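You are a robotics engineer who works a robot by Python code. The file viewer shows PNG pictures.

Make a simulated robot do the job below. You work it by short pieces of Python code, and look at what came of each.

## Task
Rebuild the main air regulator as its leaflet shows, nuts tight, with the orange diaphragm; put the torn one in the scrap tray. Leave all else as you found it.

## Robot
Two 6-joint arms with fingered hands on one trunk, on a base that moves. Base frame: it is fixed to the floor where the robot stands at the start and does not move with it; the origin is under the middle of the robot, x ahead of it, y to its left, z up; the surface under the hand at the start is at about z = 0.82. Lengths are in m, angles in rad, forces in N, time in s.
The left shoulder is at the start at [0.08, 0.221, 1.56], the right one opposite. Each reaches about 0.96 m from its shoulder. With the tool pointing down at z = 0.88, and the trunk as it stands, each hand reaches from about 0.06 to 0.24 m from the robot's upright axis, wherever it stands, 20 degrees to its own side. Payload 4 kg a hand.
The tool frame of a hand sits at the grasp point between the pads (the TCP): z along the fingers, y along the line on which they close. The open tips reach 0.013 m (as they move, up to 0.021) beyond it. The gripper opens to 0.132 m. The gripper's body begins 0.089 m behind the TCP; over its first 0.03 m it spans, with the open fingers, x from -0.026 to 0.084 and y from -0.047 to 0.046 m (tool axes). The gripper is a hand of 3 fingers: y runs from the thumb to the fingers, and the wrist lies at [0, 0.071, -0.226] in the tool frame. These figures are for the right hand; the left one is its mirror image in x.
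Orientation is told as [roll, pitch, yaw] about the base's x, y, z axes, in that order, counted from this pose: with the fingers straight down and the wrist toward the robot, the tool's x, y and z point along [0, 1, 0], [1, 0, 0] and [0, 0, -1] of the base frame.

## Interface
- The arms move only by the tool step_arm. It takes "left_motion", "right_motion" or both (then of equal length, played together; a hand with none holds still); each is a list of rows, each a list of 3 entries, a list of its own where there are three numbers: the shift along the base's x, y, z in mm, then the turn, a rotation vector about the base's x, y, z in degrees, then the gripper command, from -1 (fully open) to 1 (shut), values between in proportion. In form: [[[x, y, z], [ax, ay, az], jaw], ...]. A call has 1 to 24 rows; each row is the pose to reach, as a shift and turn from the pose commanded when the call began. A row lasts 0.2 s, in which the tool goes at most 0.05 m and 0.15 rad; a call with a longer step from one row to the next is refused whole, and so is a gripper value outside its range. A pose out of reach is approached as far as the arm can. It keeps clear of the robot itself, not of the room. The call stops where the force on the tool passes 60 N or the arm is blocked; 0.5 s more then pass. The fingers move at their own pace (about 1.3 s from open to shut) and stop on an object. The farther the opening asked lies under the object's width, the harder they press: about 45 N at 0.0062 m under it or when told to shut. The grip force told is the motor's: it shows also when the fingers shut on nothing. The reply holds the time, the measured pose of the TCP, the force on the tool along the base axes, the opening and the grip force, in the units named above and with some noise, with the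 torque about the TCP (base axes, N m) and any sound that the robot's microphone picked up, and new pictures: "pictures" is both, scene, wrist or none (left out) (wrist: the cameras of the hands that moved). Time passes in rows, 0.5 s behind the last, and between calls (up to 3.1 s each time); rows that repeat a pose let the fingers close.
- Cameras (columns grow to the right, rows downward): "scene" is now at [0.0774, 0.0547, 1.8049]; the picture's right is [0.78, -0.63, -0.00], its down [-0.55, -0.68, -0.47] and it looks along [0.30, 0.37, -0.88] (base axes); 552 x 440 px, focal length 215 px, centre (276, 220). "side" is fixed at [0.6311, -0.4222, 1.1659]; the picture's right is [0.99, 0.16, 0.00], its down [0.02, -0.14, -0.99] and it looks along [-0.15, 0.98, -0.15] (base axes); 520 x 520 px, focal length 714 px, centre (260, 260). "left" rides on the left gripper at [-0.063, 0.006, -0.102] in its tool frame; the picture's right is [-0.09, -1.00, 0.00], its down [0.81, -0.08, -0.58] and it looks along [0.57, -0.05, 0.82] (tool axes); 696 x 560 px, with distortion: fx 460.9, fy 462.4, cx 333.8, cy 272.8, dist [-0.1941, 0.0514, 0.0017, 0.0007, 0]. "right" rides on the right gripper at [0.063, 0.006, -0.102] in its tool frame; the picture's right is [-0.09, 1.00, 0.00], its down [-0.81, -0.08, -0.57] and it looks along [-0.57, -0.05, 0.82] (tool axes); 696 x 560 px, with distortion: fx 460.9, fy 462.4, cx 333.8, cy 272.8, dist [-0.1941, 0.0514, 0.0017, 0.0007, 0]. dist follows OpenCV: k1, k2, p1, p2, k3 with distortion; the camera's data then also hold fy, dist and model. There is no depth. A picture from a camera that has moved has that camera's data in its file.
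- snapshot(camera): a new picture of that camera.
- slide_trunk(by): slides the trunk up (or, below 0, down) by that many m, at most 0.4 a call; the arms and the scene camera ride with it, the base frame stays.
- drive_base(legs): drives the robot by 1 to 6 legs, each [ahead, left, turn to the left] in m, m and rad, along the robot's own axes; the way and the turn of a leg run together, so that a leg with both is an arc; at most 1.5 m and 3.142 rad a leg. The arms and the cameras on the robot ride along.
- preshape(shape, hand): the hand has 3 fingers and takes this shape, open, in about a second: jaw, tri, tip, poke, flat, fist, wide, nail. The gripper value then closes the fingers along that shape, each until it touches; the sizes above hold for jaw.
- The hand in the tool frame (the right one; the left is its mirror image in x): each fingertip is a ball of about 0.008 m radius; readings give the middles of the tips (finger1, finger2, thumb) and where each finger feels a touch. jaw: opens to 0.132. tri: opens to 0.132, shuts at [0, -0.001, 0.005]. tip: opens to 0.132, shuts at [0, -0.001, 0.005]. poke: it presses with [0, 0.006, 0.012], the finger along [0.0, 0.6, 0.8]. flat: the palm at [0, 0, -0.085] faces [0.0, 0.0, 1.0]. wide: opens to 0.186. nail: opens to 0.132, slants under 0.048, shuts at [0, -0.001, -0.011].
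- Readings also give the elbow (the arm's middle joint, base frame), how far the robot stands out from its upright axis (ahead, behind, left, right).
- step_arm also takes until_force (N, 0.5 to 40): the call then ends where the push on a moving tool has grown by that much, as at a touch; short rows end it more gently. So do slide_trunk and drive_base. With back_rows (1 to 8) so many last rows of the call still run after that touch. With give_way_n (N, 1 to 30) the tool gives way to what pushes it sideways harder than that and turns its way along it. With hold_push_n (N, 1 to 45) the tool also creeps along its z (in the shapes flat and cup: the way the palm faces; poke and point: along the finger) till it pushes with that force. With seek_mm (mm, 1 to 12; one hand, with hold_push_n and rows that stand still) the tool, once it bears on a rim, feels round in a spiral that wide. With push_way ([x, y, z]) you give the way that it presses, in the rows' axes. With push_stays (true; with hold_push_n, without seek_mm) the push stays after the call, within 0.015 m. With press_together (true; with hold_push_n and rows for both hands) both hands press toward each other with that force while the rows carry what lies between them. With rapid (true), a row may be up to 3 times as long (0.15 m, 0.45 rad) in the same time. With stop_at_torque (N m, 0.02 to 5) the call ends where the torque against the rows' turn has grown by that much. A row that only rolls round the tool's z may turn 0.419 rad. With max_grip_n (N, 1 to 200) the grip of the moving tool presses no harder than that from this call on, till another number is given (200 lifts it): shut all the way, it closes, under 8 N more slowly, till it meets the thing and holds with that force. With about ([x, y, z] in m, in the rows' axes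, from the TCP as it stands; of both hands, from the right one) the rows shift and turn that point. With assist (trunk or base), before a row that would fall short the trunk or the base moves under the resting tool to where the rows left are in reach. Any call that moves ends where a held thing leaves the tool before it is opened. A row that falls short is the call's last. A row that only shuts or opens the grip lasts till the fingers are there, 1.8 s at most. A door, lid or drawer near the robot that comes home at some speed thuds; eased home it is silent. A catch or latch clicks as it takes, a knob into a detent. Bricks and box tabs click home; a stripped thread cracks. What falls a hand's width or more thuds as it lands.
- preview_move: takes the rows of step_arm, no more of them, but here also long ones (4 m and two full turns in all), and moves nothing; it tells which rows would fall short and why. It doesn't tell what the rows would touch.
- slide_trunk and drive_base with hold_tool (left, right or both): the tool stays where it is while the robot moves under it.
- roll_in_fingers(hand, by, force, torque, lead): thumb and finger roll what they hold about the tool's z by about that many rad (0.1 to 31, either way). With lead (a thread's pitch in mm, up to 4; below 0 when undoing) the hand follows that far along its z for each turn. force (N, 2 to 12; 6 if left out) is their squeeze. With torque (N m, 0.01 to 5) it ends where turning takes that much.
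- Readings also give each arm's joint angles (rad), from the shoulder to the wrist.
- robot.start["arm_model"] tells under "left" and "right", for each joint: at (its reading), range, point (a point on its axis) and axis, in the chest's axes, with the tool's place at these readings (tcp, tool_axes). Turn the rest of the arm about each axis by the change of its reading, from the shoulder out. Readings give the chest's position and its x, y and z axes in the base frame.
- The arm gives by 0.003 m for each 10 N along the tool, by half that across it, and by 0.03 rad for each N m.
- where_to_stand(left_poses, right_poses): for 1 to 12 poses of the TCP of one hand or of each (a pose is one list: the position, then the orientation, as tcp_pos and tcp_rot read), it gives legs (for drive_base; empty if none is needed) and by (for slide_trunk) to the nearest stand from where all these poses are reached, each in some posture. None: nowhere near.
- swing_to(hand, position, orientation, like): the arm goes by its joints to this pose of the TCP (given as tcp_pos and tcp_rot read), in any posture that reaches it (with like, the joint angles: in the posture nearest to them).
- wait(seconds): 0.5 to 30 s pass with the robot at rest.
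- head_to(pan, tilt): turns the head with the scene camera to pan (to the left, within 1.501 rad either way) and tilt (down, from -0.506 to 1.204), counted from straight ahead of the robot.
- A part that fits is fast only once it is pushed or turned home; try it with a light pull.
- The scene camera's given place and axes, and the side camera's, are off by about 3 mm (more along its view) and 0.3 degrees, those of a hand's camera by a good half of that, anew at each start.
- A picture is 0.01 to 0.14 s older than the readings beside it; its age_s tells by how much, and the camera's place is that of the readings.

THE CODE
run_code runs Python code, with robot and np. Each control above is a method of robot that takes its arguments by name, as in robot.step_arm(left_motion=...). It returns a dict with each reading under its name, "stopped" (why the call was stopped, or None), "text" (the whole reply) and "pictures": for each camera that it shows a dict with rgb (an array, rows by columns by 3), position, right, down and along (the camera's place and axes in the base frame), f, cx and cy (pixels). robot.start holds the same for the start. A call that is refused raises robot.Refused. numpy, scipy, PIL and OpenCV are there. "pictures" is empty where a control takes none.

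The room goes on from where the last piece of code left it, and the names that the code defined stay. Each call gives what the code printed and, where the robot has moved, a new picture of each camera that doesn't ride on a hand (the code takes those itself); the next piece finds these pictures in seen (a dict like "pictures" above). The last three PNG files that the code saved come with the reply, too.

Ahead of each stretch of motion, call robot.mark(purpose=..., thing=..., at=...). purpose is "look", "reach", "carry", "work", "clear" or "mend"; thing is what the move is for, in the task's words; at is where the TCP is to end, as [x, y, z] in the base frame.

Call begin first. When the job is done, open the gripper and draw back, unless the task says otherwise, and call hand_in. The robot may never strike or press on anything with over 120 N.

Request:
begin()

```text
The code runs in /workdir/runs/start0.
time_s: 0.0
left_tcp_pos: [0.5297, 0.6843, 1.1335]
left_tcp_rot: [-0.001, 0.002, 0.001]
left_contact_force: [0.3, 0.1, -0.6]
left_torque: [-0.03, 0.0, 0.02]
left_finger_gap: 0.1316
left_finger_force: 0.1
left_shape: jaw
left_fingertips: [[-0.0119, 0.0742, 0.0059], [0.0115, 0.0745, 0.0054], [0.0002, -0.0751, 0.0041]]
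left_joint angles: [0.728, 1.127, 0.0, 0.347, -0.485, -1.986, -0.808]
left_elbow: [0.3457, 0.4595, 1.4346]
right_tcp_pos: [0.6356, 0.0879, 1.1349]
right_tcp_rot: [-0.003, 0.001, 0.001]
right_contact_force: [-0.5, -0.8, -0.1]
right_torque: [0.03, 0.03, 0.0]
right_finger_gap: 0.1319
right_finger_force: 0.1
right_shape: jaw
right_fingertips: [[0.0119, 0.0745, 0.0047], [-0.0117, 0.0747, 0.0047], [-0.0012, -0.0747, 0.0042]]
right_joint angles: [-0.457, 1.213, 0.0, 0.169, 0.318, -2.005, 0.499]
right_elbow: [0.4068, -0.0594, 1.4654]
trunk travel left (down, up): [-0.813, 0.027]
robot x, y, heading: [0.0007, -0.0003, 0.003]
stands out: [0.773, 0.29, 0.74, 0.313]
chest position: [0.0064, 0.0032, 1.5612]
chest axes: [[1.0, 0.0, -0.0037], [0.0, 1.0, -0.0023], [0.0037, 0.0023, 1.0]]
head pan, tilt: [0.892, 1.073]
at 0 s; pictures: scene, side
```

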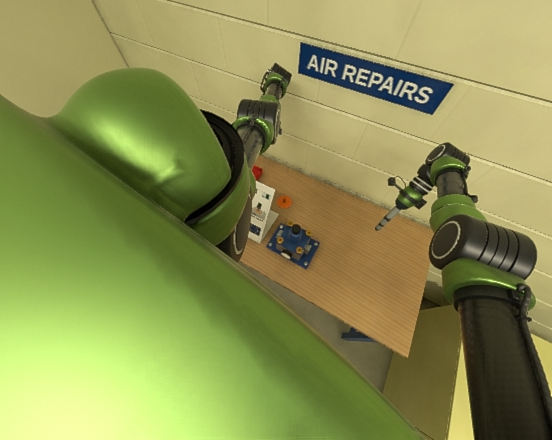

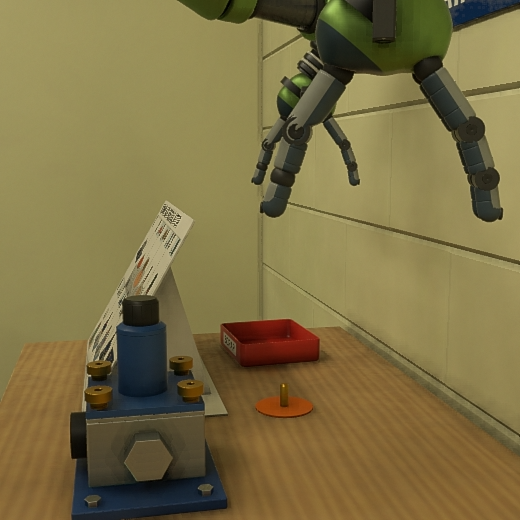

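```python
import numpy as np, cv2
from PIL import Image
print(robot.start.keys())
print(robot.start['arm_model'])
def save(img,name,s=1):
    im=Image.fromarray(img)
    if s!=1: im=im.resize((int(im.width*s),int(im.height*s)),Image.LANCZOS)
    im.save(name)
P={}
for c in ['scene','side','left','right']:
    r=robot.snapshot(camera=c)
    p=r['pictures'][c]; P[c]=p
    print(c,{k:v for k,v in p.items() if k!='rgb'})
save(P['left']['rgb'],'l.png',1.5);save(P['right']['rgb'],'r.png',1.5);save(P['scene']['rgb'][140:300,220:380],'s.png',6)
```

```text
dict_keys(['stopped', 'text', 'time_s', 'left_tcp_pos', 'left_tcp_rot', 'left_contact_force', 'left_torque', 'left_finger_gap', 'left_finger_force', 'left_shape', 'left_fingertips', 'left_joint angles', 'left_elbow', 'right_tcp_pos', 'right_tcp_rot', 'right_contact_force', 'right_torque', 'right_finger_gap', 'right_finger_force', 'right_shape', 'right_fingertips', 'right_joint angles', 'right_elbow', 'trunk travel left (down, up)', 'robot x, y, heading', 'stands out', 'chest position', 'chest axes', 'head pan, tilt', 'pictures', 'arm_model'])
{'left': {'at': [0.72833, 1.12713, 0.0, 0.34819, -0.48485, -1.98566, -0.80844], 'range': [[-1.8675, 1.8675], [-1.15192, 2.16421], [0.0, 0.0], [0.03491, 2.56563], [-2.86234, 2.86234], [-2.00713, 2.00713], [-3.00197, 3.00197]], 'point': [[0.0738, 0.217, 0.1045], [0.0742, 0.2172, 0.0009], [0.1502, 0.285, -0.0469], [0.3396, 0.4538, -0.1242], [0.4184, 0.524, -0.172], [0.5913, 0.6781, -0.1932], [0.5466, 0.6782, -0.2471]], 'axis': [[-0.0037, -0.0023, 1.0], [0.6656, -0.7463, 0.0007], [0.0, 0.0, 0.0], [0.6656, -0.7463, 0.0007], [-0.7433, -0.6628, 0.0911], [0.5574, -0.6888, -0.4635], [0.6381, -0.0016, 0.7699]], 'slides': [False, False, False, False, False, False, False], 'tcp': [0.5219, 0.6787, -0.4192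], 'tool_axes': [[-0.0009, 1.0, 0.0029], [1.0, 0.0009, 0.0061], [0.0061, 0.0029, -1.0]]}, 'right': {'at': [-0.45763, 1.21353, 0.0, 0.16965, 0.31852, -2.00626, 0.49882], 'range': [[-1.8675, 1.8675], [-1.15192, 2.16421], [0.0, 0.0], [0.03491, 2.56563], [-2.86234, 2.86234], [-2.00713, 2.00713], [-3.00197, 3.00197]], 'point': [[0.0739, -0.2247, 0.1035], [0.0742, -0.2244, -0.0001], [0.1689, -0.1778, -0.039], [0.4017, -0.0631, -0.0941], [0.492, -0.0186, -0.1513], [0.6971, 0.0824, -0.1937], [0.6524, 0.0826, -0.2476]], 'axis': [[0.0037, 0.0023, -1.0], [0.4418, -0.8971, -0.0004], [0.0, 0.0, 0.0], [0.4418, -0.8971, -0.0004], [0.8821, 0.4345, -0.1822], [0.3683, -0.8771, -0.3083], [-0.6384, 0.0024, -0.7697]], 'slides': [False, False, False, False, False, False, False], 'tcp': [0.6277, 0.0831, -0.4197], 'tool_axes': [[-0.0001, 1.0, 0.0032], [1.0, 0.0001, 0.0057], [0.0057, 0.0032, -1.0]]}}
scene {'position': array([0.0774, 0.0547, 1.8049]), 'right': array([ 0.7781, -0.6282, -0.0014]), 'down': array([-0.5538, -0.6848, -0.4736]), 'along': array([ 0.2965,  0.3693, -0.8807]), 'f': 215.3, 'cx': 276.0, 'cy': 220.0, 'age_s': 0.025}
side {'position': array([ 0.6311, -0.4222,  1.1659]), 'right': array([0.9879, 0.1551, 0.    ]), 'down': array([ 0.0226, -0.1441, -0.9893]), 'along': array([-0.1535,  0.9773, -0.1458]), 'f': 714.3, 'cx': 260.0, 'cy': 260.0, 'age_s': 0.126}
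left {'position': array([0.5363, 0.6223, 1.2362]), 'right': array([-9.956e-01, -9.350e-02, -5.000e-04]), 'down': array([-0.0768,  0.8154,  0.5738]), 'along': array([-0.0532,  0.5714, -0.819 ]), 'f': 460.9, 'cx': 333.8, 'cy': 272.8, 'fy': 462.4, 'dist': array([-0.1941,  0.0514,  0.0017,  0.0007,  0.    ]), 'model': 'radial', 'age_s': 0.053}
right {'position': array([0.6407, 0.1504, 1.2372]), 'right': array([ 9.956e-01, -9.320e-02, -9.000e-04]), 'down': array([-0.0756, -0.8134,  0.5768]), 'along': array([-0.0544, -0.5743, -0.8169]), 'f': 460.9, 'cx': 333.8, 'cy': 272.8, 'fy': 462.4, 'dist': array([-0.1941,  0.0514,  0.0017,  0.0007,  0.    ]), 'model': 'radial', 'age_s': 0.022}
at 0 s; pictures: l.png, r.png, s.png
```

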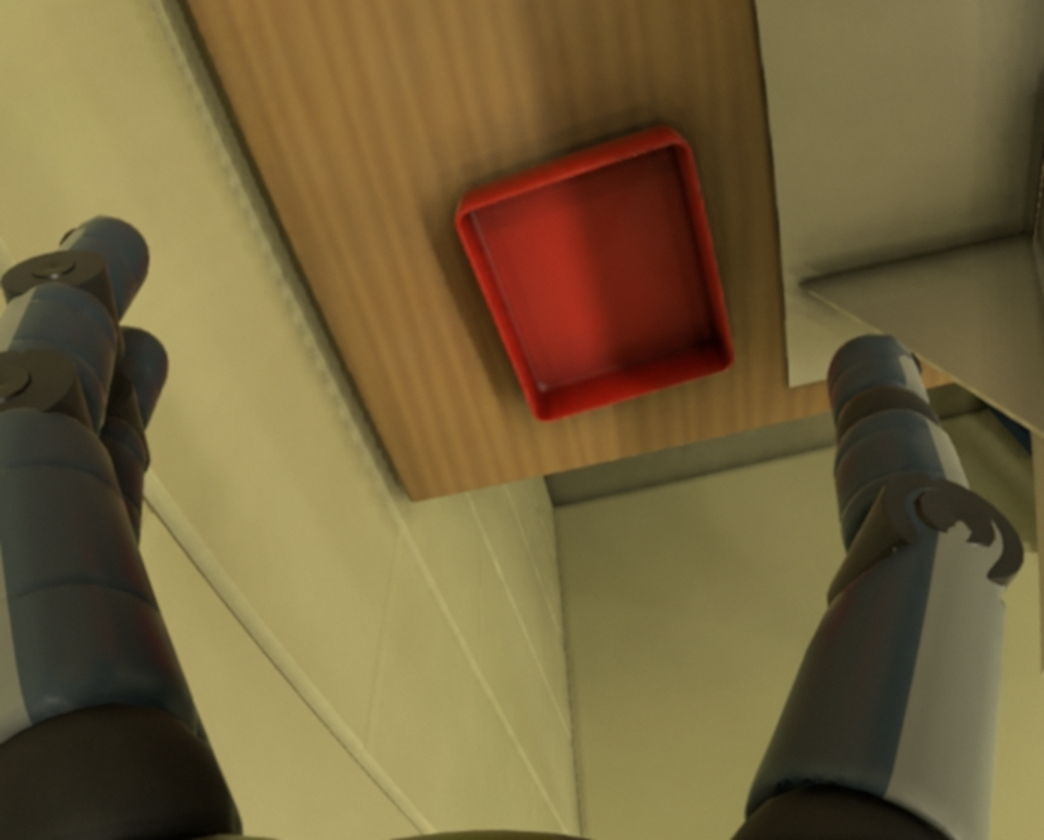

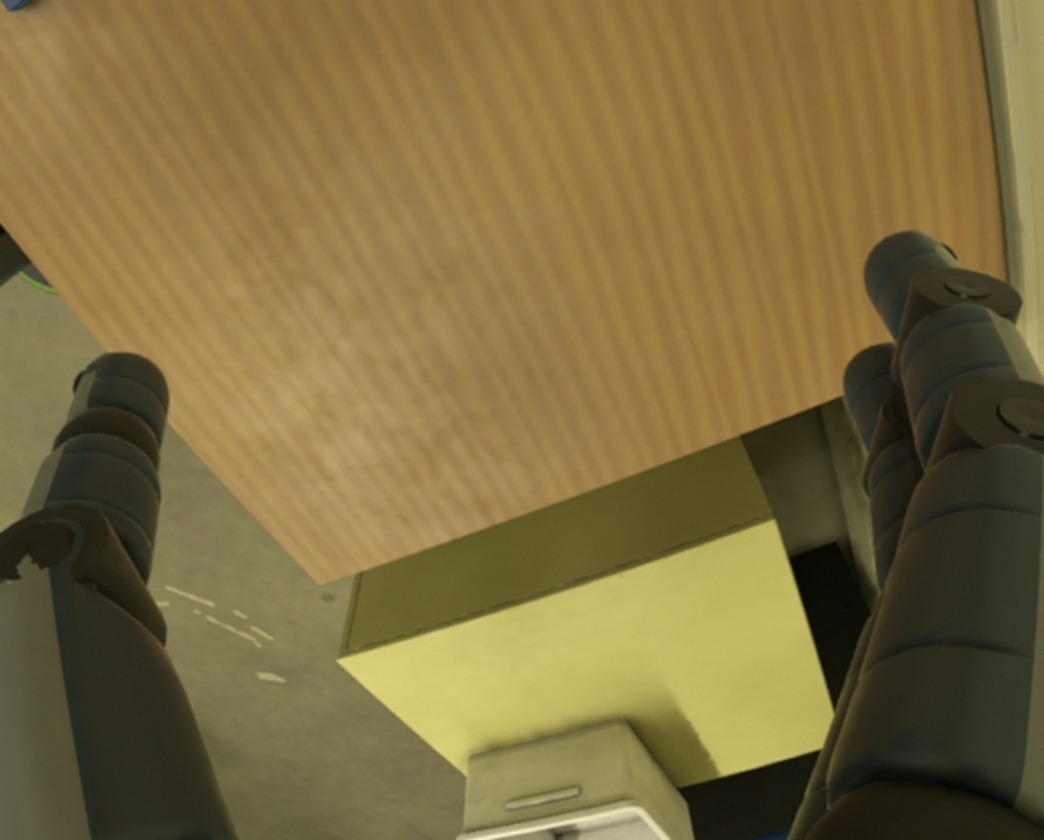

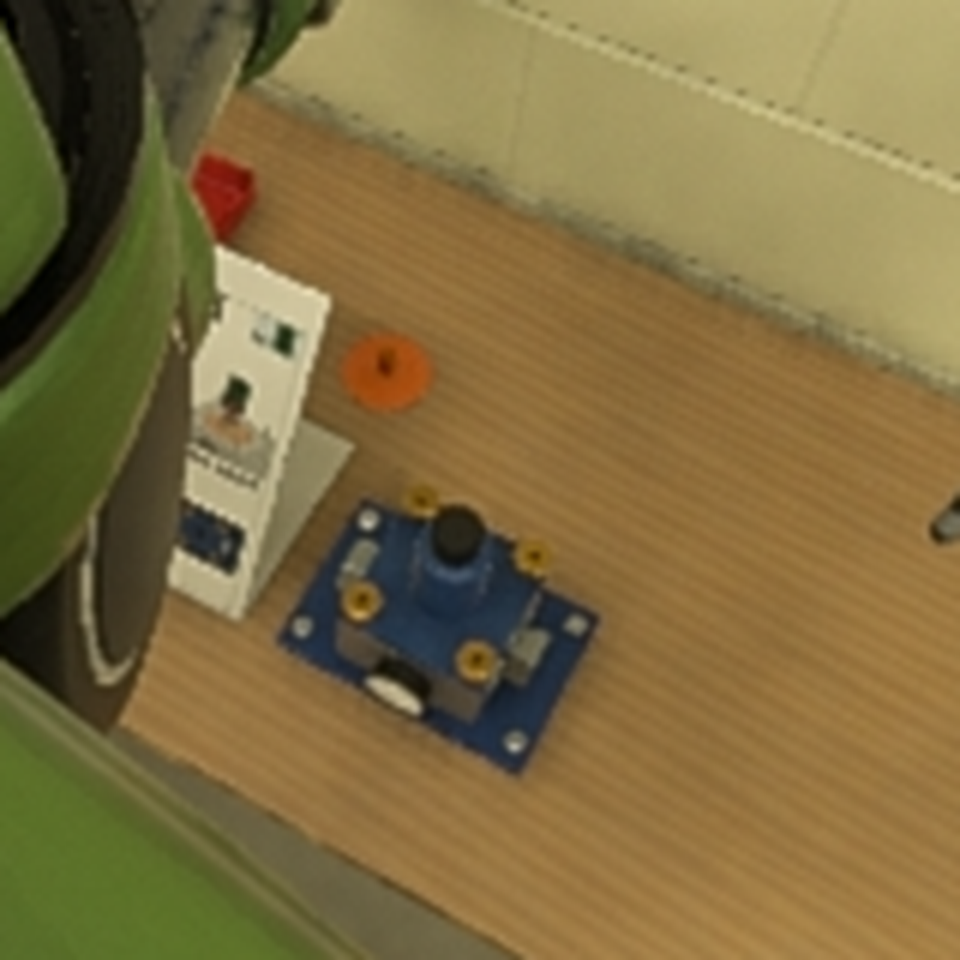

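```python
def ray(p,u,v):
    if 'dist' in p:
        K=np.array([[p['f'],0,p['cx']],[0,p['fy'],p['cy']],[0,0,1]])
        x,y=cv2.undistortPointsIter(np.array([[[u,v]]],float),K,np.array(p['dist']),None,None,(3,100,1e-10))[0,0]
    else:
        x=(u-p['cx'])/p['f'];y=(v-p['cy'])/p['f']
    d=np.array(p['along'])+x*np.array(p['right'])+y*np.array(p['down'])
    return np.array(p['position']),d/np.linalg.norm(d)
def onz(p,u,v,z):
    o,d=ray(p,u,v);return o+d*(z-o[2])/d[2]
def tri(*obs):
    A=np.zeros((3,3));b=np.zeros(3);R=[]
    for p,u,v in obs:
        o,d=ray(p,u,v);M=np.eye(3)-np.outer(d,d);A+=M;b+=M@o;R.append((o,M))
    X=np.linalg.solve(A,b)
    return X,[round(float(np.linalg.norm(M@(X-o)))*1000,1) for o,M in R]
def proj(p,X):
    X=np.atleast_2d(X)-np.array(p['position'])
    c=np.stack([X@np.array(p['right']),X@np.array(p['down']),X@np.array(p['along'])],1)
    if 'dist' in p:
        K=np.array([[p['f'],0,p['cx']],[0,p['fy'],p['cy']],[0,0,1]])
        return cv2.projectPoints(c,np.zeros(3),np.zeros(3),K,np.array(p['dist']))[0][:,0]
    return c[:,:2]/c[:,2:]*p['f']+[p['cx'],p['cy']]
np.set_printoptions(precision=4,suppress=True)
def avg(c,n=8):
    ps=[robot.snapshot(camera=c)['pictures'][c] for i in range(n)]
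    p=dict(ps[-1]);p['rgb']=np.mean([q['rgb'].astype(float) for q in ps],0).round().astype(np.uint8)
    for k in ['position','right','down','along']: p[k]=np.mean([q[k] for q in ps],0)
    return p
P['side']=avg('side');P['scene']=avg('scene')
S=P['scene'];D=P['side']
sc=lambda u,v:(S,220+u/6-0.5,140+v/6-0.5)
print('knob',tri(sc(457,530),(D,141,299)))
print('nut front right',tri(sc(478,659),(D,99,391)))
print('nut back right',tri(sc(533,553),(D,190,385)))
print('nut front left',tri(sc(361,599),(D,99,365)))
print('nut back left',tri(sc(423,497),(D,181,360)))
print('diaph',tri(sc(388,372),(D,284,406)))
print('leaf top right',tri(sc(330,296),(D,193,220)))
print('base corner',tri(sc(599,617),(D,227,503)),tri(sc(521,772),(D,72,514)))
save(D['rgb'][190:520,50:340],'d.png',4)
```

```text
knob (array([0.3851, 0.3087, 1.0108]), [0.5, 0.5])
nut front right (array([0.3597, 0.2478, 0.9269]), [0.8, 0.8])
nut back right (array([0.447 , 0.2843, 0.9264]), [1.8, 1.8])
nut front left (array([0.3243, 0.3372, 0.9261]), [0.6, 0.6])
nut back left (array([0.4136, 0.3719, 0.9268]), [1.9, 1.9])
diaph (array([0.5158, 0.5293, 0.8186]), [0.2, 0.2])
leaf top right (array([0.4048, 0.4733, 1.0837]), [2.2, 2.2])
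base corner (array([0.4949, 0.236 , 0.8217]), [0.7, 0.7]) (array([0.356 , 0.1805, 0.8277]), [1.0, 1.0])
at 0 s; pictures: d.png
```

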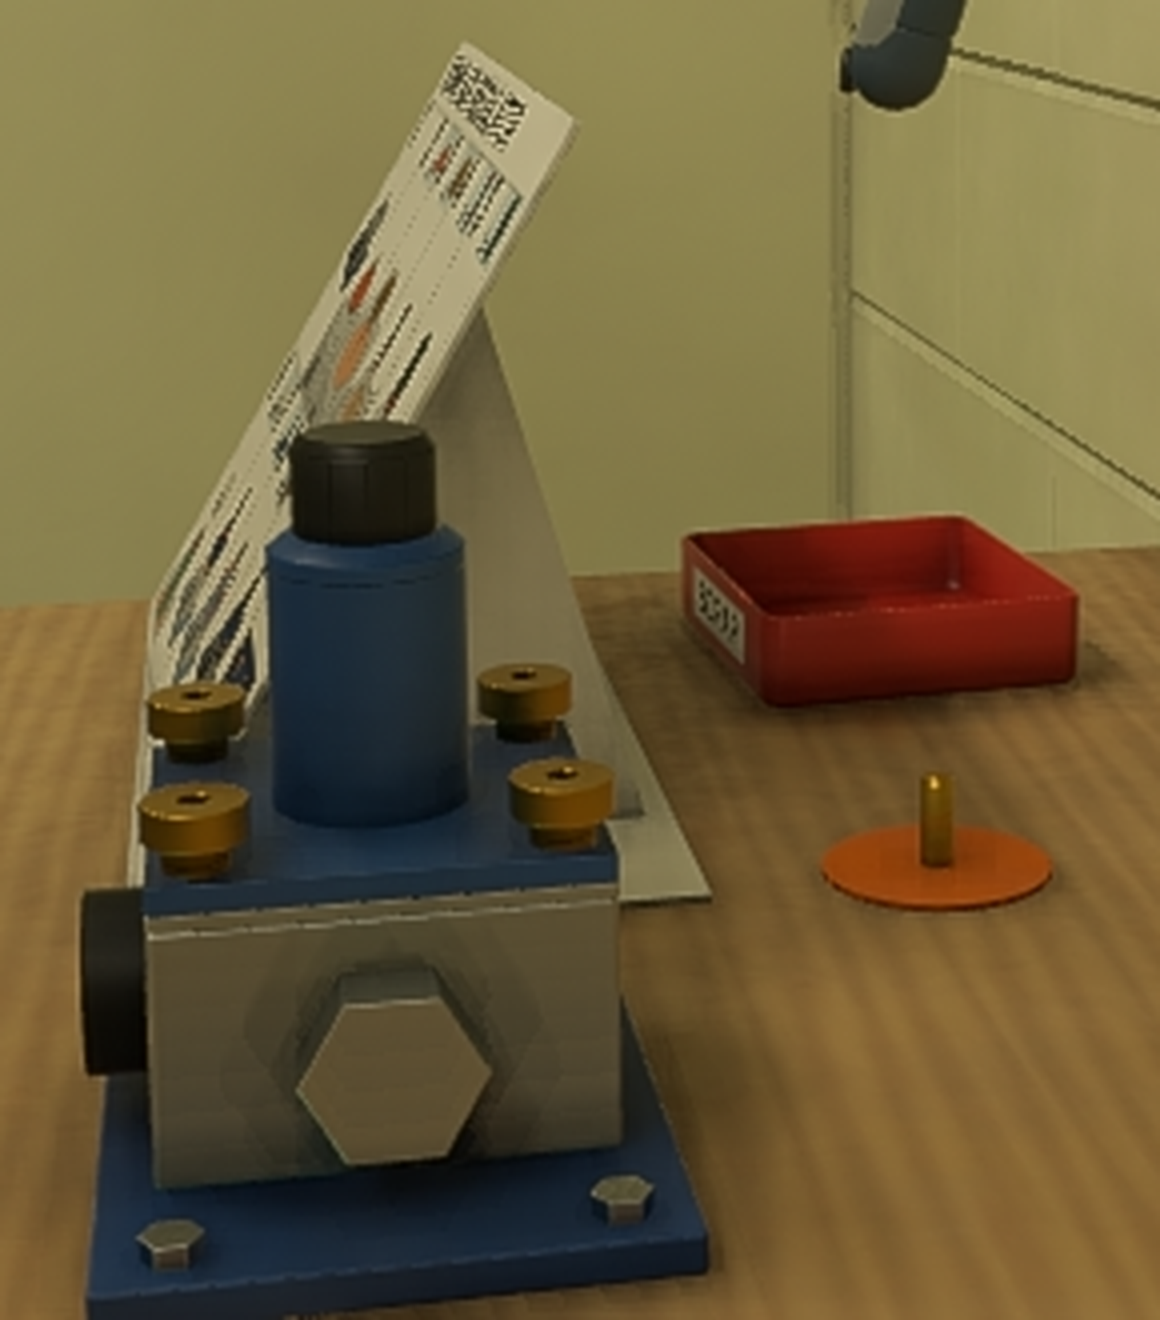

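```python
print('table corner FR',onz(S,409,356,.82),'BR',onz(S,432,232,.82),'front edge',onz(*sc(120,722),.82), 'back',onz(*sc(240,90),.82))
print('leaf BR',onz(*sc(242,618),.82),'foot back',onz(*sc(354,446),.82),onz(D,227,414,.82))
L=P['left']
for n,(u,v) in dict(c1=(457,212),c2=(675,125),c3=(735,362),c4=(540,422)).items(): print('tray',n,onz(L,u/1.5,v/1.5,.86))
print('tray tri',tri((L,457/1.5,212/1.5),(D,50+1075/4,190+592/4)),tri((L,682/1.5,130/1.5),(D,50+765/4,190+618/4)),tri((L,735/1.5,362/1.5),(D,50+682/4,190+535/4)),tri((L,540/1.5,420/1.5),(D,50+962/4,190+517/4)))
print('table BL',onz(L,412/1.5,500/1.5,.82),'foot BL',onz(L,788/1.5,386/1.5,.82))
from scipy.spatial.transform import Rotation as Rot
from scipy.optimize import least_squares
AM=robot.start['arm_model']
R0=np.array([[0,1,0],[1,0,0],[0,0,-1.]])
def rpy2R(r): return Rot.from_euler('xyz',r).as_matrix()@R0
def R2rpy(R): return Rot.from_matrix(R@R0.T).as_euler('xyz')
def fk(hand,q):
    m=AM[hand];R=np.eye(3);t=np.zeros(3);pts=[]
    for i in range(7):
        p=np.array(m['point'][i]);a=np.array(m['axis'][i]);pts.append(R@p+t)
        if np.linalg.norm(a)<.5: continue
        Ri=Rot.from_rotvec(a/np.linalg.norm(a)*(q[i]-m['at'][i])).as_matrix()
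        t=t+R@(p-Ri@p);R=R@Ri
    return R@np.array(m['tcp'])+t,R@np.array(m['tool_axes']).T,np.array(pts)
st=robot.start
for h in ['left','right']:
    p,R,pts=fk(h,st[h+'_joint angles']);C=np.array(st['chest axes']).T
    print(C@p+st['chest position'],R2rpy(C@R));print(pts)
save(S['rgb'],'s.png',2)
```

```text
table corner FR [ 0.4339 -0.3218  0.82  ] BR [ 0.977  -0.0798  0.82  ] front edge [0.1406 0.4099 0.82  ] back [0.6195 0.8915 0.82  ]
leaf BR [0.2682 0.4199 0.82  ] foot back [0.4424 0.4881 0.82  ] [0.444  0.4824 0.82  ]
tray c1 [0.549  0.7526 0.86  ]
tray c2 [0.4363 0.6913 0.86  ]
tray c3 [0.3642 0.8333 0.86  ]
tray c4 [0.4845 0.8927 0.86  ]
tray tri (array([0.548 , 0.7525, 0.8599]), [1.0, 1.0]) (array([0.4281, 0.6935, 0.8585]), [3.3, 3.3]) (array([0.3614, 0.8348, 0.8576]), [1.5, 1.5]) (array([0.4837, 0.8928, 0.8576]), [0.7, 0.7])
table BL [0.5728 1.0091 0.82  ] foot BL [0.2989 0.8716 0.82  ]
[0.5265 0.6805 1.1381] [-0.0001 -0.0011  0.0011]
[[ 0.0738  0.217   0.1045]
 [ 0.0742  0.2172  0.0009]
 [ 0.1502  0.285  -0.0469]
 [ 0.3397  0.4537 -0.1242]
 [ 0.4184  0.5238 -0.1722]
 [ 0.5914  0.6779 -0.1937]
 [ 0.5466  0.6779 -0.2475]]
[0.6326 0.0848 1.1384] [ 0.0003 -0.0023 -0.001 ]
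[[ 0.0739 -0.2247  0.1035]
 [ 0.0742 -0.2244 -0.0001]
 [ 0.1689 -0.1779 -0.0391]
 [ 0.4018 -0.0633 -0.0943]
 [ 0.492  -0.0189 -0.1516]
 [ 0.6971  0.0819 -0.1943]
 [ 0.6525  0.0821 -0.2482]]
at 0 s; pictures: s.png
```

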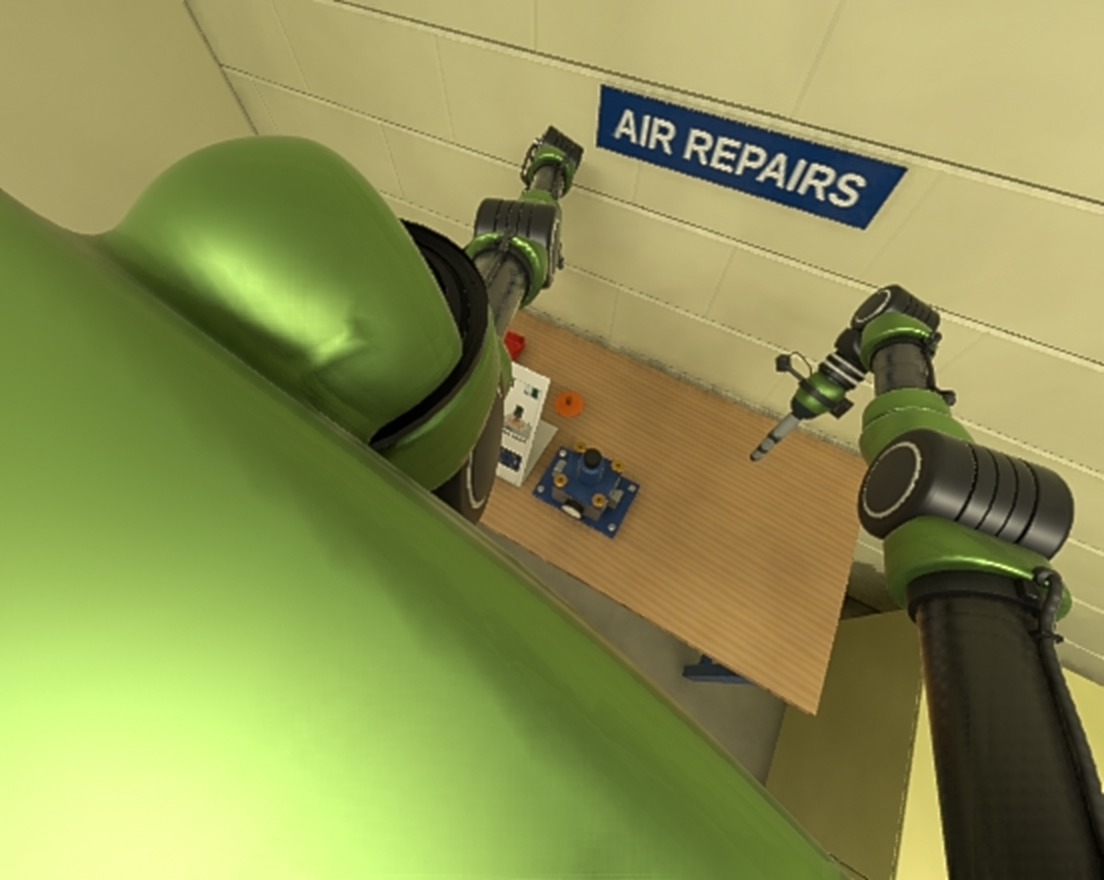

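```python
TH=np.radians(21.8);U=np.array([np.cos(TH),np.sin(TH),0]);V=np.array([-np.sin(TH),np.cos(TH),0]);Z=np.array([0,0,1.])
def B(u,v,z): return u*U+v*V+z*Z
def uv(p): return np.array([p@U,p@V,p[2]])
last=robot.start
def upd(r):
    global last
    last=r;return r
def pose(h): return np.array(last[h+'_tcp_pos']),rpy2R(last[h+'_tcp_rot'])
def Ry(deg): return rpy2R([0,0,np.radians(deg)])
def rv(ax,deg): return Rot.from_rotvec(np.array(ax,float)/np.linalg.norm(ax)*np.radians(deg)).as_matrix()
IDX=[0,1,3,4,5,6]
def ik(h,p,R,q0,chest=None,C=None):
    if chest is None: chest=np.array(last['chest position'])
    if C is None: C=np.array(last['chest axes']).T
    pl=C.T@(p-chest);Rl=C.T@R
    def f(x):
        q=np.zeros(7);q[IDX]=x;a,b,_=fk(h,q)
        return np.r_[(a-pl)*5,Rot.from_matrix(b@Rl.T).as_rotvec()]
    rg=np.array(AM[h]['range'])[IDX]
    s=least_squares(f,np.clip(np.array(q0)[IDX],rg[:,0]+1e-3,rg[:,1]-1e-3),bounds=(rg[:,0],rg[:,1]),max_nfev=40)
    q=np.zeros(7);q[IDX]=s.x
    return q,np.linalg.norm(s.fun)
from scipy.spatial.transform import Slerp
from scipy.interpolate import PchipInterpolator
def path(h,wps,j0,step=0.04,ang=0.13,n=None,start=None,smooth=True):
    """wps: list of (pos,R,jaw). returns list of absolute (p,R,jaw)"""
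    p0,Rr=start if start is not None else pose(h)
    ps=[p0]+[np.array(w[0],float) for w in wps];Rs=[Rr]+[w[1] for w in wps];js=[j0]+[w[2] for w in wps]
    seg=[max(np.linalg.norm(ps[i+1]-ps[i])/step,np.linalg.norm(Rot.from_matrix(Rs[i+1]@Rs[i].T).as_rotvec())/ang,1e-3) for i in range(len(wps))]
    t=np.r_[0,np.cumsum(seg)]
    sl=Slerp(t,Rot.from_matrix(Rs))
    pi=PchipInterpolator(t,np.array(ps)) if smooth and len(ps)>2 else (lambda x:np.stack([np.interp(x,t,np.array(ps)[:,k]) for k in range(3)],-1))
    N=n or max(1,int(np.ceil(t[-1]*1.08))+ (1 if t[-1]>2 else 0))
    while True:
        w=np.ones(N)
        if N>=4: w[0]=w[-1]=0.5
        s=np.clip(np.cumsum(w)/w.sum()*t[-1],0,t[-1])
        out=[(pi(x),sl(x).as_matrix(),float(np.interp(x,t,js))) for x in s]
        pp=np.array([p0]+[o[0] for o in out])
        if n or np.linalg.norm(np.diff(pp,axis=0),axis=1).max()<0.049: return out
        N+=1
def rows(ab,p0,Rr):
    return [[((p-p0)*1000).round(2).tolist(),np.degrees(Rot.from_matrix(R@Rr.T).as_rotvec()).round(3).tolist(),round(j,4)] for p,R,j in ab]
def simq(h,ab,q=None,show=True,**k):
    q=np.array(last[h+'_joint angles']) if q is None else q
    for i,(p,R,j) in enumerate(ab):
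        q,e=ik(h,p,R,q,**k)
        if show: print(i,uv(p).round(3),q[IDX].round(2),round(e,3))
    return q
Rv=rv(V,-12)@Ry(-68.2)
ab=path('left',[(B(.55,.46,1.17),Ry(-30),-1),(B(.28,.495,1.13),Rv,-1)],-1)
simq('left',ab)
print(robot.preview_move(left_motion=rows(ab,*pose('left')))['text'])
print('leaf top left',[uv(onz(D,165,201,z)) for z in (1.08,1.084,1.09)])
```

```text
0 [0.728 0.44  1.139] [ 0.74  1.09  0.41 -0.52 -2.01 -0.89] 0.036
1 [0.692 0.444 1.149] [ 0.76  1.11  0.37 -0.58 -2.01 -1.03] 0.166
2 [0.657 0.448 1.158] [ 0.78  1.1   0.37 -0.64 -2.01 -1.17] 0.293
3 [0.621 0.452 1.165] [ 0.8   0.52  1.5  -0.79 -2.01 -1.59] 0.222
4 [0.585 0.456 1.169] [ 0.83  0.44  1.66 -0.82 -2.01 -1.73] 0.184
5 [0.549 0.46  1.17 ] [ 0.86  0.37  1.79 -0.82 -2.01 -1.86] 0.131
6 [0.513 0.464 1.169] [ 0.91  0.3   1.92 -0.8  -2.01 -1.97] 0.062
7 [0.478 0.469 1.168] [ 0.97  0.23  2.03 -0.75 -1.99 -2.07] 0.0
8 [0.442 0.473 1.165] [ 1.04  0.14  2.15 -0.68 -1.91 -2.16] 0.0
9 [0.406 0.478 1.16 ] [ 1.14  0.05  2.24 -0.58 -1.82 -2.26] 0.0
10 [0.37  0.483 1.154] [ 1.25 -0.04  2.32 -0.46 -1.71 -2.37] 0.0
11 [0.334 0.488 1.146] [ 1.4  -0.12  2.37 -0.31 -1.6  -2.51] 0.0
12 [0.298 0.492 1.136] [ 1.56 -0.19  2.39 -0.13 -1.5  -2.68] 0.0
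13 [0.28  0.495 1.13 ] [ 1.65 -0.21  2.39 -0.04 -1.45 -2.78] 0.0
left hand would fall short: row 1, 2, 3, 4, 5, 6, 7, 8, 9, 10, 11, 12, 13, 14 (row 1: joint 5 at its end (1 is at the shoulder); short by 0.016 m and 0.035 rad; another posture of the arm reaches the last pose; with assist the robot looks for a place from which the rows are in reach)
left fingertips at the last pose, as now bent (base frame): [[0.091, 0.487, 1.126], [0.112, 0.496, 1.131], [0.046, 0.63, 1.129]]
leaf top left [array([0.5544, 0.7218, 1.08  ]), array([0.5486, 0.659 , 1.084 ]), array([0.5399, 0.5648, 1.09  ])]
at 0 s; pictures: scene, side
```

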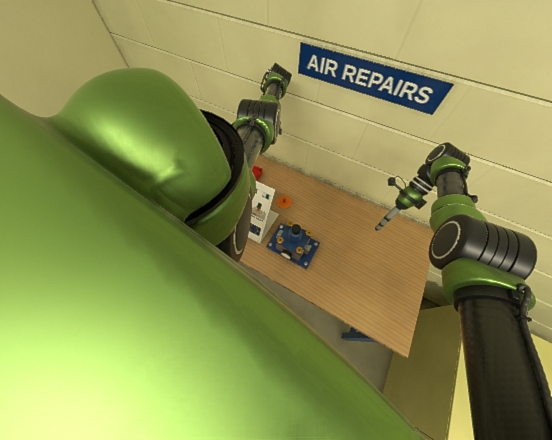

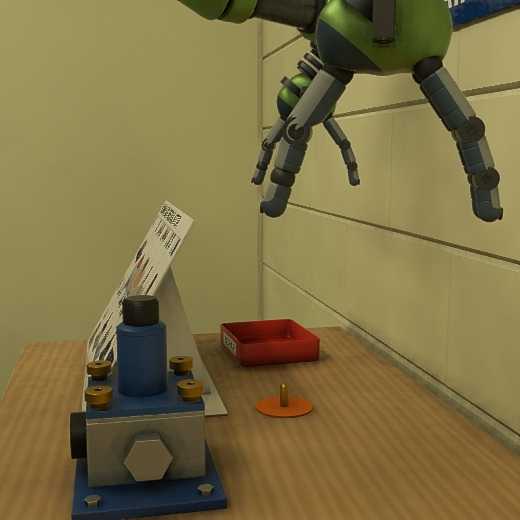

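```python
def fkw(h,q,chest=None,C=None):
    if chest is None: chest=np.array(last['chest position'])
    if C is None: C=np.array(last['chest axes']).T
    p,R,pts=fk(h,q);return C@p+chest,C@R,pts@C.T+chest
Rv=rv(V,-12)@Ry(-68.2)
ab=path('left',[(B(.66,.45,1.15),rv(V,-6)@Ry(-32),-1),(B(.53,.465,1.16),rv(V,-11)@Ry(-55),-1),(B(.28,.495,1.13),Rv,-1)],-1)
simq('left',ab)
print(robot.preview_move(left_motion=rows(ab,*pose('left')))['text'])
```

```text
0 [0.742 0.439 1.135] [ 0.73  1.08  0.43 -0.52 -1.99 -0.88] 0.0
1 [0.729 0.441 1.139] [ 0.73  0.98  0.64 -0.59 -2.01 -1.05] 0.038
2 [0.713 0.443 1.142] [ 0.74  0.83  0.93 -0.65 -2.01 -1.24] 0.058
3 [0.694 0.446 1.145] [ 0.75  0.71  1.17 -0.69 -2.01 -1.4 ] 0.038
4 [0.672 0.449 1.148] [ 0.77  0.63  1.34 -0.71 -2.01 -1.54] 0.0
5 [0.647 0.452 1.152] [ 0.79  0.54  1.5  -0.71 -1.97 -1.67] 0.0
6 [0.614 0.455 1.155] [ 0.82  0.44  1.67 -0.69 -1.92 -1.81] 0.0
7 [0.577 0.46  1.158] [ 0.87  0.34  1.84 -0.65 -1.87 -1.94] 0.0
8 [0.539 0.464 1.16 ] [ 0.93  0.24  1.99 -0.59 -1.8  -2.07] 0.0
9 [0.504 0.468 1.16 ] [ 0.99  0.17  2.09 -0.54 -1.77 -2.15] 0.0
10 [0.47  0.472 1.158] [ 1.06  0.1   2.17 -0.49 -1.74 -2.22] 0.0
11 [0.435 0.476 1.156] [ 1.14  0.03  2.24 -0.44 -1.7  -2.3 ] 0.0
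12 [0.401 0.48  1.152] [ 1.23 -0.03  2.3  -0.37 -1.65 -2.38] 0.0
13 [0.366 0.485 1.148] [ 1.34 -0.09  2.34 -0.29 -1.59 -2.48] 0.0
14 [0.332 0.489 1.141] [ 1.45 -0.15  2.37 -0.2  -1.54 -2.59] 0.0
15 [0.297 0.493 1.134] [ 1.59 -0.19  2.39 -0.09 -1.48 -2.71] 0.0
16 [0.28  0.495 1.13 ] [ 1.65 -0.21  2.39 -0.04 -1.45 -2.78] 0.0
left hand would fall short: row 1, 2, 3, 4, 5, 6, 7, 8, 9, 10, 11, 12, 13, 14, 15, 16, 17 (row 1: joint 5 at its end (1 is at the shoulder); short by 0.003 m and 0.017 rad; another posture of the arm reaches the last pose; with assist the robot looks for a place from which the rows are in reach)
left fingertips at the last pose, as now bent (base frame): [[0.091, 0.487, 1.126], [0.112, 0.496, 1.131], [0.046, 0.63, 1.129]]
at 0 s; pictures: scene, side
```

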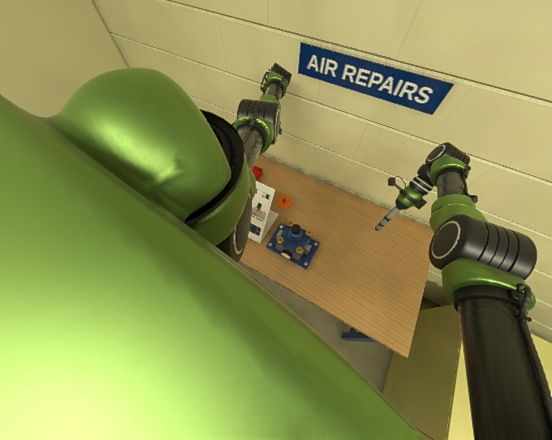

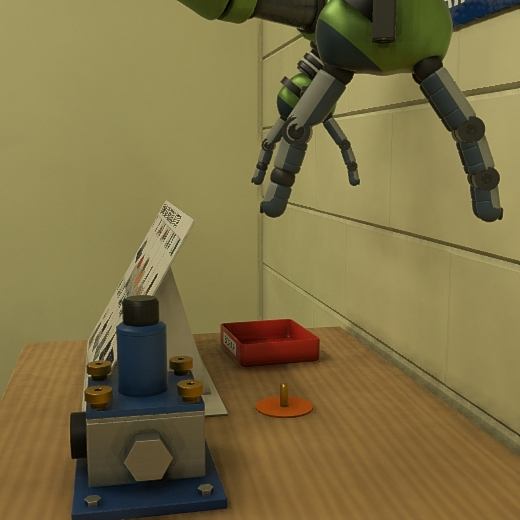

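```python
def jpath(h,qs,j0,j1,step=0.042,ang=0.125,q0=None,start=None):
    q0=np.array(last[h+'_joint angles']) if q0 is None else q0
    Q=np.array([q0]+list(qs))
    d=np.r_[0,np.cumsum(np.linalg.norm(np.diff(Q,axis=0),axis=1))]
    f=PchipInterpolator(d,Q)
    s=np.linspace(0,d[-1],200);F=[fkw(h,f(x)) for x in s]
    c=np.r_[0,np.cumsum([max(np.linalg.norm(F[i+1][0]-F[i][0])/step,np.linalg.norm(Rot.from_matrix(F[i+1][1]@F[i][1].T).as_rotvec())/ang) for i in range(199)])]
    N=int(np.ceil(c[-1]))+1
    w=np.ones(N);w[0]=w[-1]=.5;cc=np.cumsum(w)/w.sum()*c[-1]
    p0,Rr=start if start is not None else pose(h)
    dp=p0-F[0][0];dR=Rot.from_matrix(Rr@F[0][1].T).as_rotvec()
    out=[]
    for x in cc:
        a=x/c[-1];p,R,_=fkw(h,f(np.interp(x,c,s)))
        out.append((p+dp*(1-a),Rot.from_rotvec(dR*(1-a)).as_matrix()@R,j0+(j1-j0)*a))
    return out
qg=simq('left',ab,show=False)
qm,e=ik('left',B(.56,.46,1.165),rv(V,-14)@Ry(-58),[.9,.3,0,1.9,-.6,-1.8,-2]);print(qm,e)
ab2=jpath('left',[qm,qg],-1,-1)
simq('left',ab2)
print(robot.preview_move(left_motion=rows(ab2,*pose('left')))['text'])
```

```text
[ 0.9193  0.2436  0.      1.9896 -0.5374 -1.739  -2.0724] 1.902999466914574e-15
0 [0.754 0.44  1.135] [ 0.73  1.19  0.21 -0.47 -1.87 -0.8 ] 0.006
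1 [0.764 0.441 1.141] [ 0.73  1.05  0.54 -0.49 -1.93 -0.95] 0.0
2 [0.767 0.443 1.147] [ 0.74  0.94  0.76 -0.51 -1.93 -1.08] 0.0
3 [0.761 0.444 1.154] [ 0.75  0.85  0.96 -0.52 -1.92 -1.2 ] 0.0
4 [0.747 0.446 1.161] [ 0.76  0.76  1.16 -0.53 -1.9  -1.33] 0.0
5 [0.725 0.448 1.167] [ 0.78  0.66  1.35 -0.53 -1.88 -1.47] 0.0
6 [0.694 0.451 1.17 ] [ 0.81  0.56  1.53 -0.53 -1.85 -1.61] 0.0
7 [0.656 0.455 1.171] [ 0.84  0.46  1.69 -0.54 -1.81 -1.76] 0.0
8 [0.616 0.458 1.17 ] [ 0.87  0.36  1.83 -0.54 -1.78 -1.9 ] 0.0
9 [0.576 0.46  1.165] [ 0.91  0.28  1.94 -0.54 -1.74 -2.03] 0.0
10 [0.536 0.464 1.159] [ 0.95  0.2   2.04 -0.53 -1.71 -2.14] 0.0
11 [0.497 0.472 1.155] [ 1.02  0.13  2.11 -0.49 -1.68 -2.25] 0.0
12 [0.458 0.481 1.15 ] [ 1.1   0.07  2.18 -0.44 -1.64 -2.34] 0.0
13 [0.419 0.489 1.146] [ 1.2   0.01  2.23 -0.37 -1.61 -2.44] 0.0
14 [0.38  0.495 1.142] [ 1.32 -0.05  2.29 -0.28 -1.57 -2.53] 0.0
15 [0.34  0.498 1.138] [ 1.44 -0.12  2.33 -0.19 -1.53 -2.62] 0.0
16 [0.3   0.497 1.133] [ 1.58 -0.18  2.37 -0.09 -1.48 -2.72] 0.0
17 [0.28  0.495 1.13 ] [ 1.65 -0.21  2.39 -0.04 -1.45 -2.78] 0.0
every row is in reach
left fingertips at the last pose, as now bent (base frame): [[0.091, 0.487, 1.126], [0.112, 0.496, 1.131], [0.046, 0.63, 1.129]]
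at 0 s; pictures: scene, side
```

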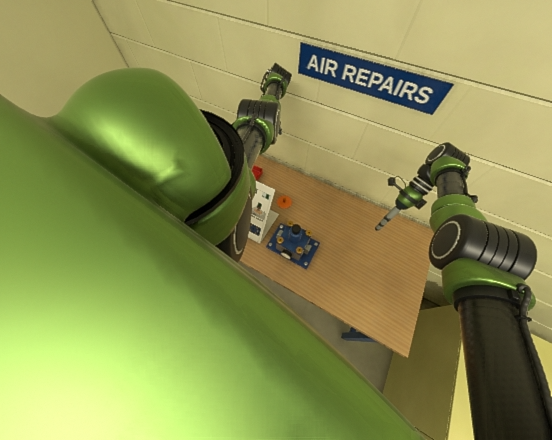

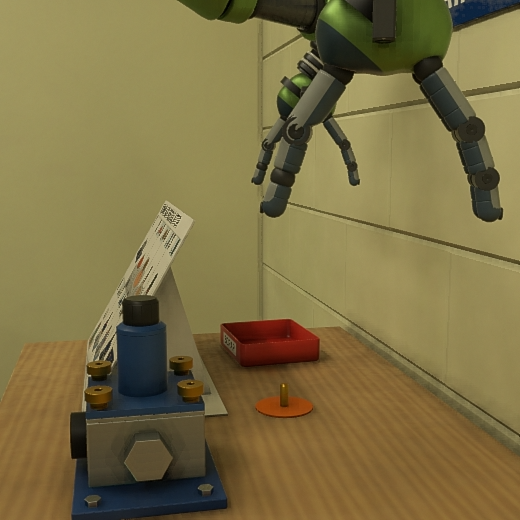

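```python
def show(r,hs=('left','right')):
    print('t',r['time_s'],'stopped:',r['stopped'])
    for h in hs:
        if h+'_tcp_pos' in r:
            print(h,'uvz',uv(np.array(r[h+'_tcp_pos'])),'rpy',np.degrees(r[h+'_tcp_rot']).round(1),'F',r[h+'_contact_force'],'T',r[h+'_torque'],'gap',r[h+'_finger_gap'],'gf',r[h+'_finger_force'],'q',r[h+'_joint angles'])
    known=set(robot.start.keys())
    for k in r:
        if k not in known: print('  ',k,':',r[k])
robot.mark(purpose='look',thing='leaflet',at=ab2[-1][0].tolist())
r=upd(robot.step_arm(left_motion=rows(ab2,*pose('left'))))
print(r['text'])
P['leaf']=avg('left',6)
save(P['leaf']['rgb'],'l.png',2)
```

```text
time_s: 4.8
left_tcp_pos: [0.0723, 0.561, 1.1317]
left_tcp_rot: [0.206, -0.004, -1.189]
left_contact_force: [-1.2, 0.3, -0.2]
left_torque: [-0.04, 0.01, 0.03]
left_finger_gap: 0.1316
left_finger_force: 0.0
left_shape: jaw
left_fingertips: [[-0.0119, 0.0742, 0.0059], [0.0115, 0.0745, 0.0054], [0.0002, -0.0751, 0.0041]]
left_joint angles: [1.674, -0.216, 0.0, 2.407, -0.024, -1.471, -2.793]
left_elbow: [0.0835, 0.1782, 1.1861]
right_tcp_pos: [0.6345, 0.0874, 1.1356]
right_tcp_rot: [-0.003, 0.001, 0.001]
right_contact_force: [-0.5, -0.4, 0.8]
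right_torque: [0.02, 0.02, 0.01]
right_finger_gap: 0.1319
right_finger_force: 0.0
right_shape: jaw
right_fingertips: [[0.0119, 0.0745, 0.0047], [-0.0117, 0.0747, 0.0047], [-0.0012, -0.0747, 0.0042]]
right_joint angles: [-0.459, 1.203, 0.0, 0.19, 0.319, -2.018, 0.504]
right_elbow: [0.4069, -0.0575, 1.4625]
left joints allow a turn about the tool's z of: [0.175, -0.873]
trunk travel left (down, up): [-0.813, 0.027]
robot x, y, heading: [0.0007, -0.0003, 0.003]
stands out: [0.77, 0.29, 0.645, 0.315]
chest position: [0.0028, 0.0012, 1.5609]
chest axes: [[1.0, 0.0, -0.0021], [0.0, 1.0, -0.0012], [0.0021, 0.0012, 1.0]]
head pan, tilt: [0.892, 1.073]
at 5 s; pictures: scene, side, l.png
```

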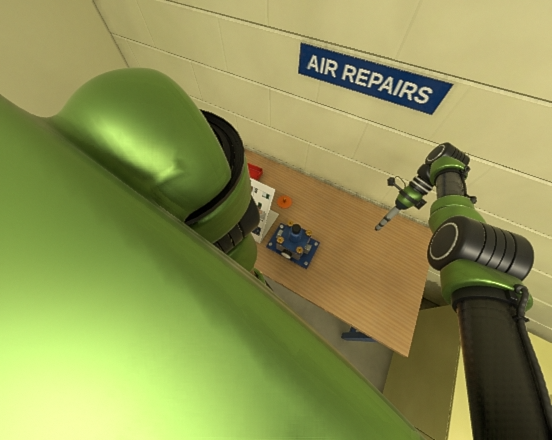

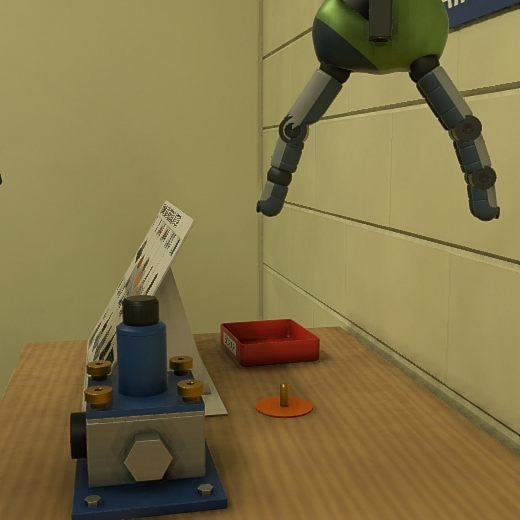

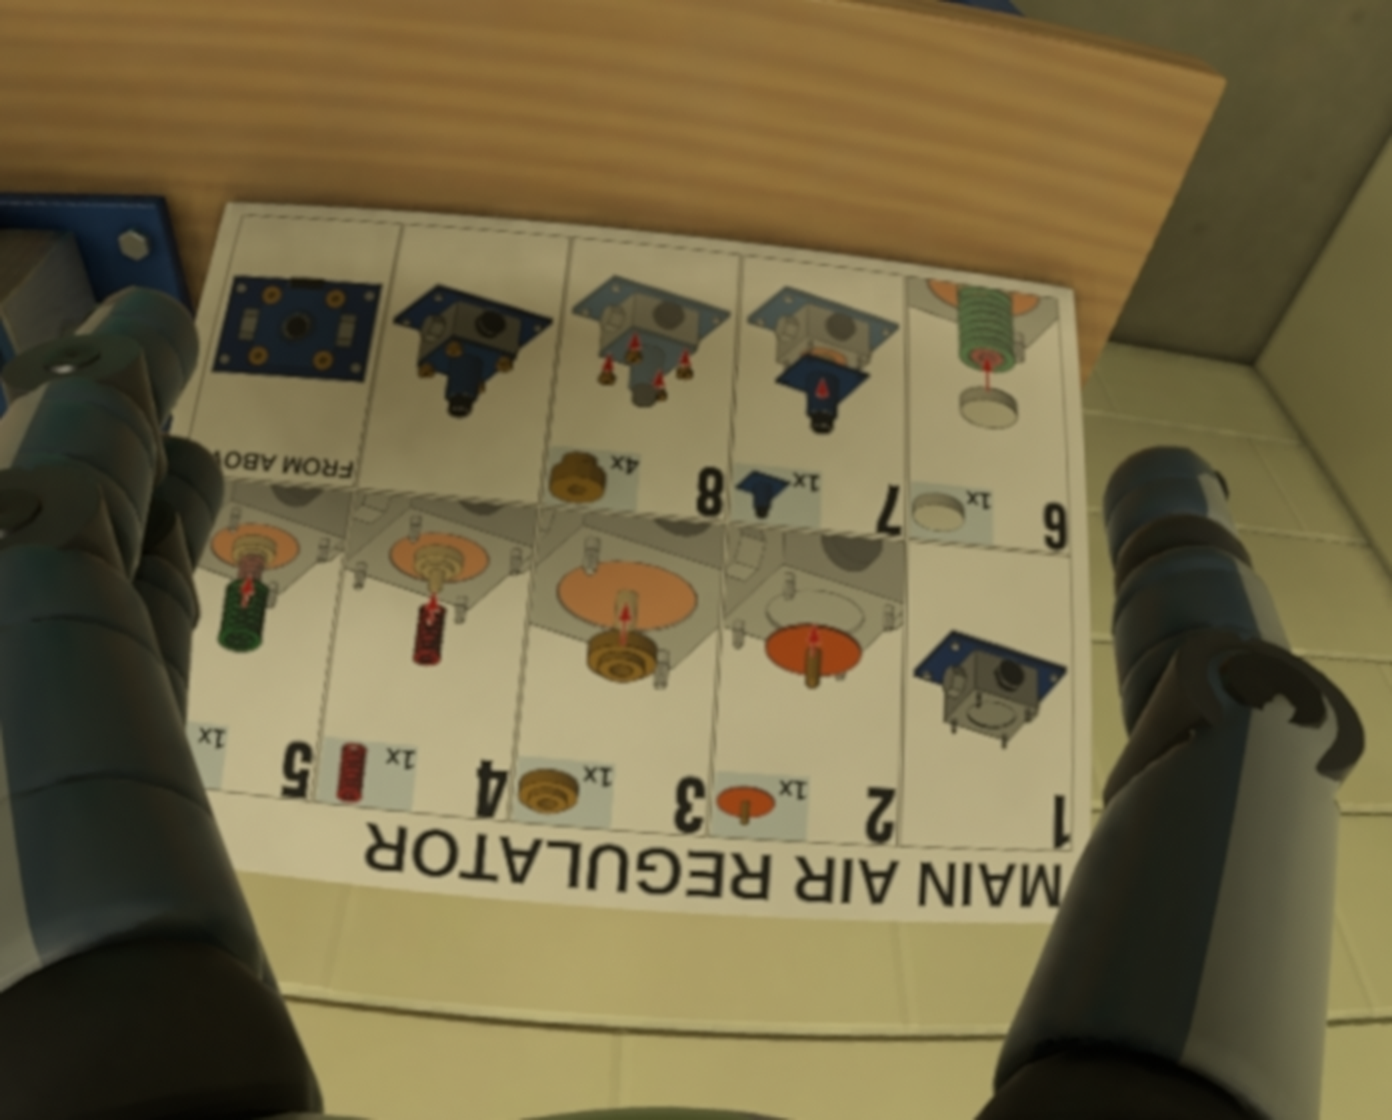

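```python
p=avg('left',24);P['leaf']=p
def warp(p,O,a,b,w,h,res):
    xs,ys=np.meshgrid(np.arange(int(w/res))*res,np.arange(int(h/res))*res)
    X=O+xs.reshape(-1,1)*a+ys.reshape(-1,1)*b
    c=X-np.array(p['position']);c=np.stack([c@np.array(p['right']),c@np.array(p['down']),c@np.array(p['along'])],1)
    x=c[:,0]/c[:,2];y=c[:,1]/c[:,2]
    if 'dist' in p:
        k1,k2,p1,p2,k3=p['dist'];r2=x*x+y*y;f=1+k1*r2+k2*r2*r2
        x,y=x*f+2*p1*x*y+p2*(r2+2*x*x),y*f+p1*(r2+2*y*y)+2*p2*x*y
    mx=(x*p['f']+p['cx']).reshape(xs.shape).astype(np.float32);my=(y*p.get('fy',p['f'])+p['cy']).reshape(xs.shape).astype(np.float32)
    return cv2.remap(p['rgb'],mx,my,cv2.INTER_CUBIC)
def sharp(im,s=2,a=1.2,g=1.3):
    f=im.astype(float);return np.clip((f+a*(f-cv2.GaussianBlur(f,(0,0),s)))*g,0,255).astype(np.uint8)
b=B(.405,0,.82)-B(.552,0,1.084);b/=np.linalg.norm(b)
W=warp(p,B(.552,.71,1.084),-V,b,.43,.31,.00018)
W=sharp(W,5,1.5)
save(W[:,:1250],'a.png');save(W[:,1150:],'b.png')
```

```text
at 5 s; pictures: a.png, b.png
```

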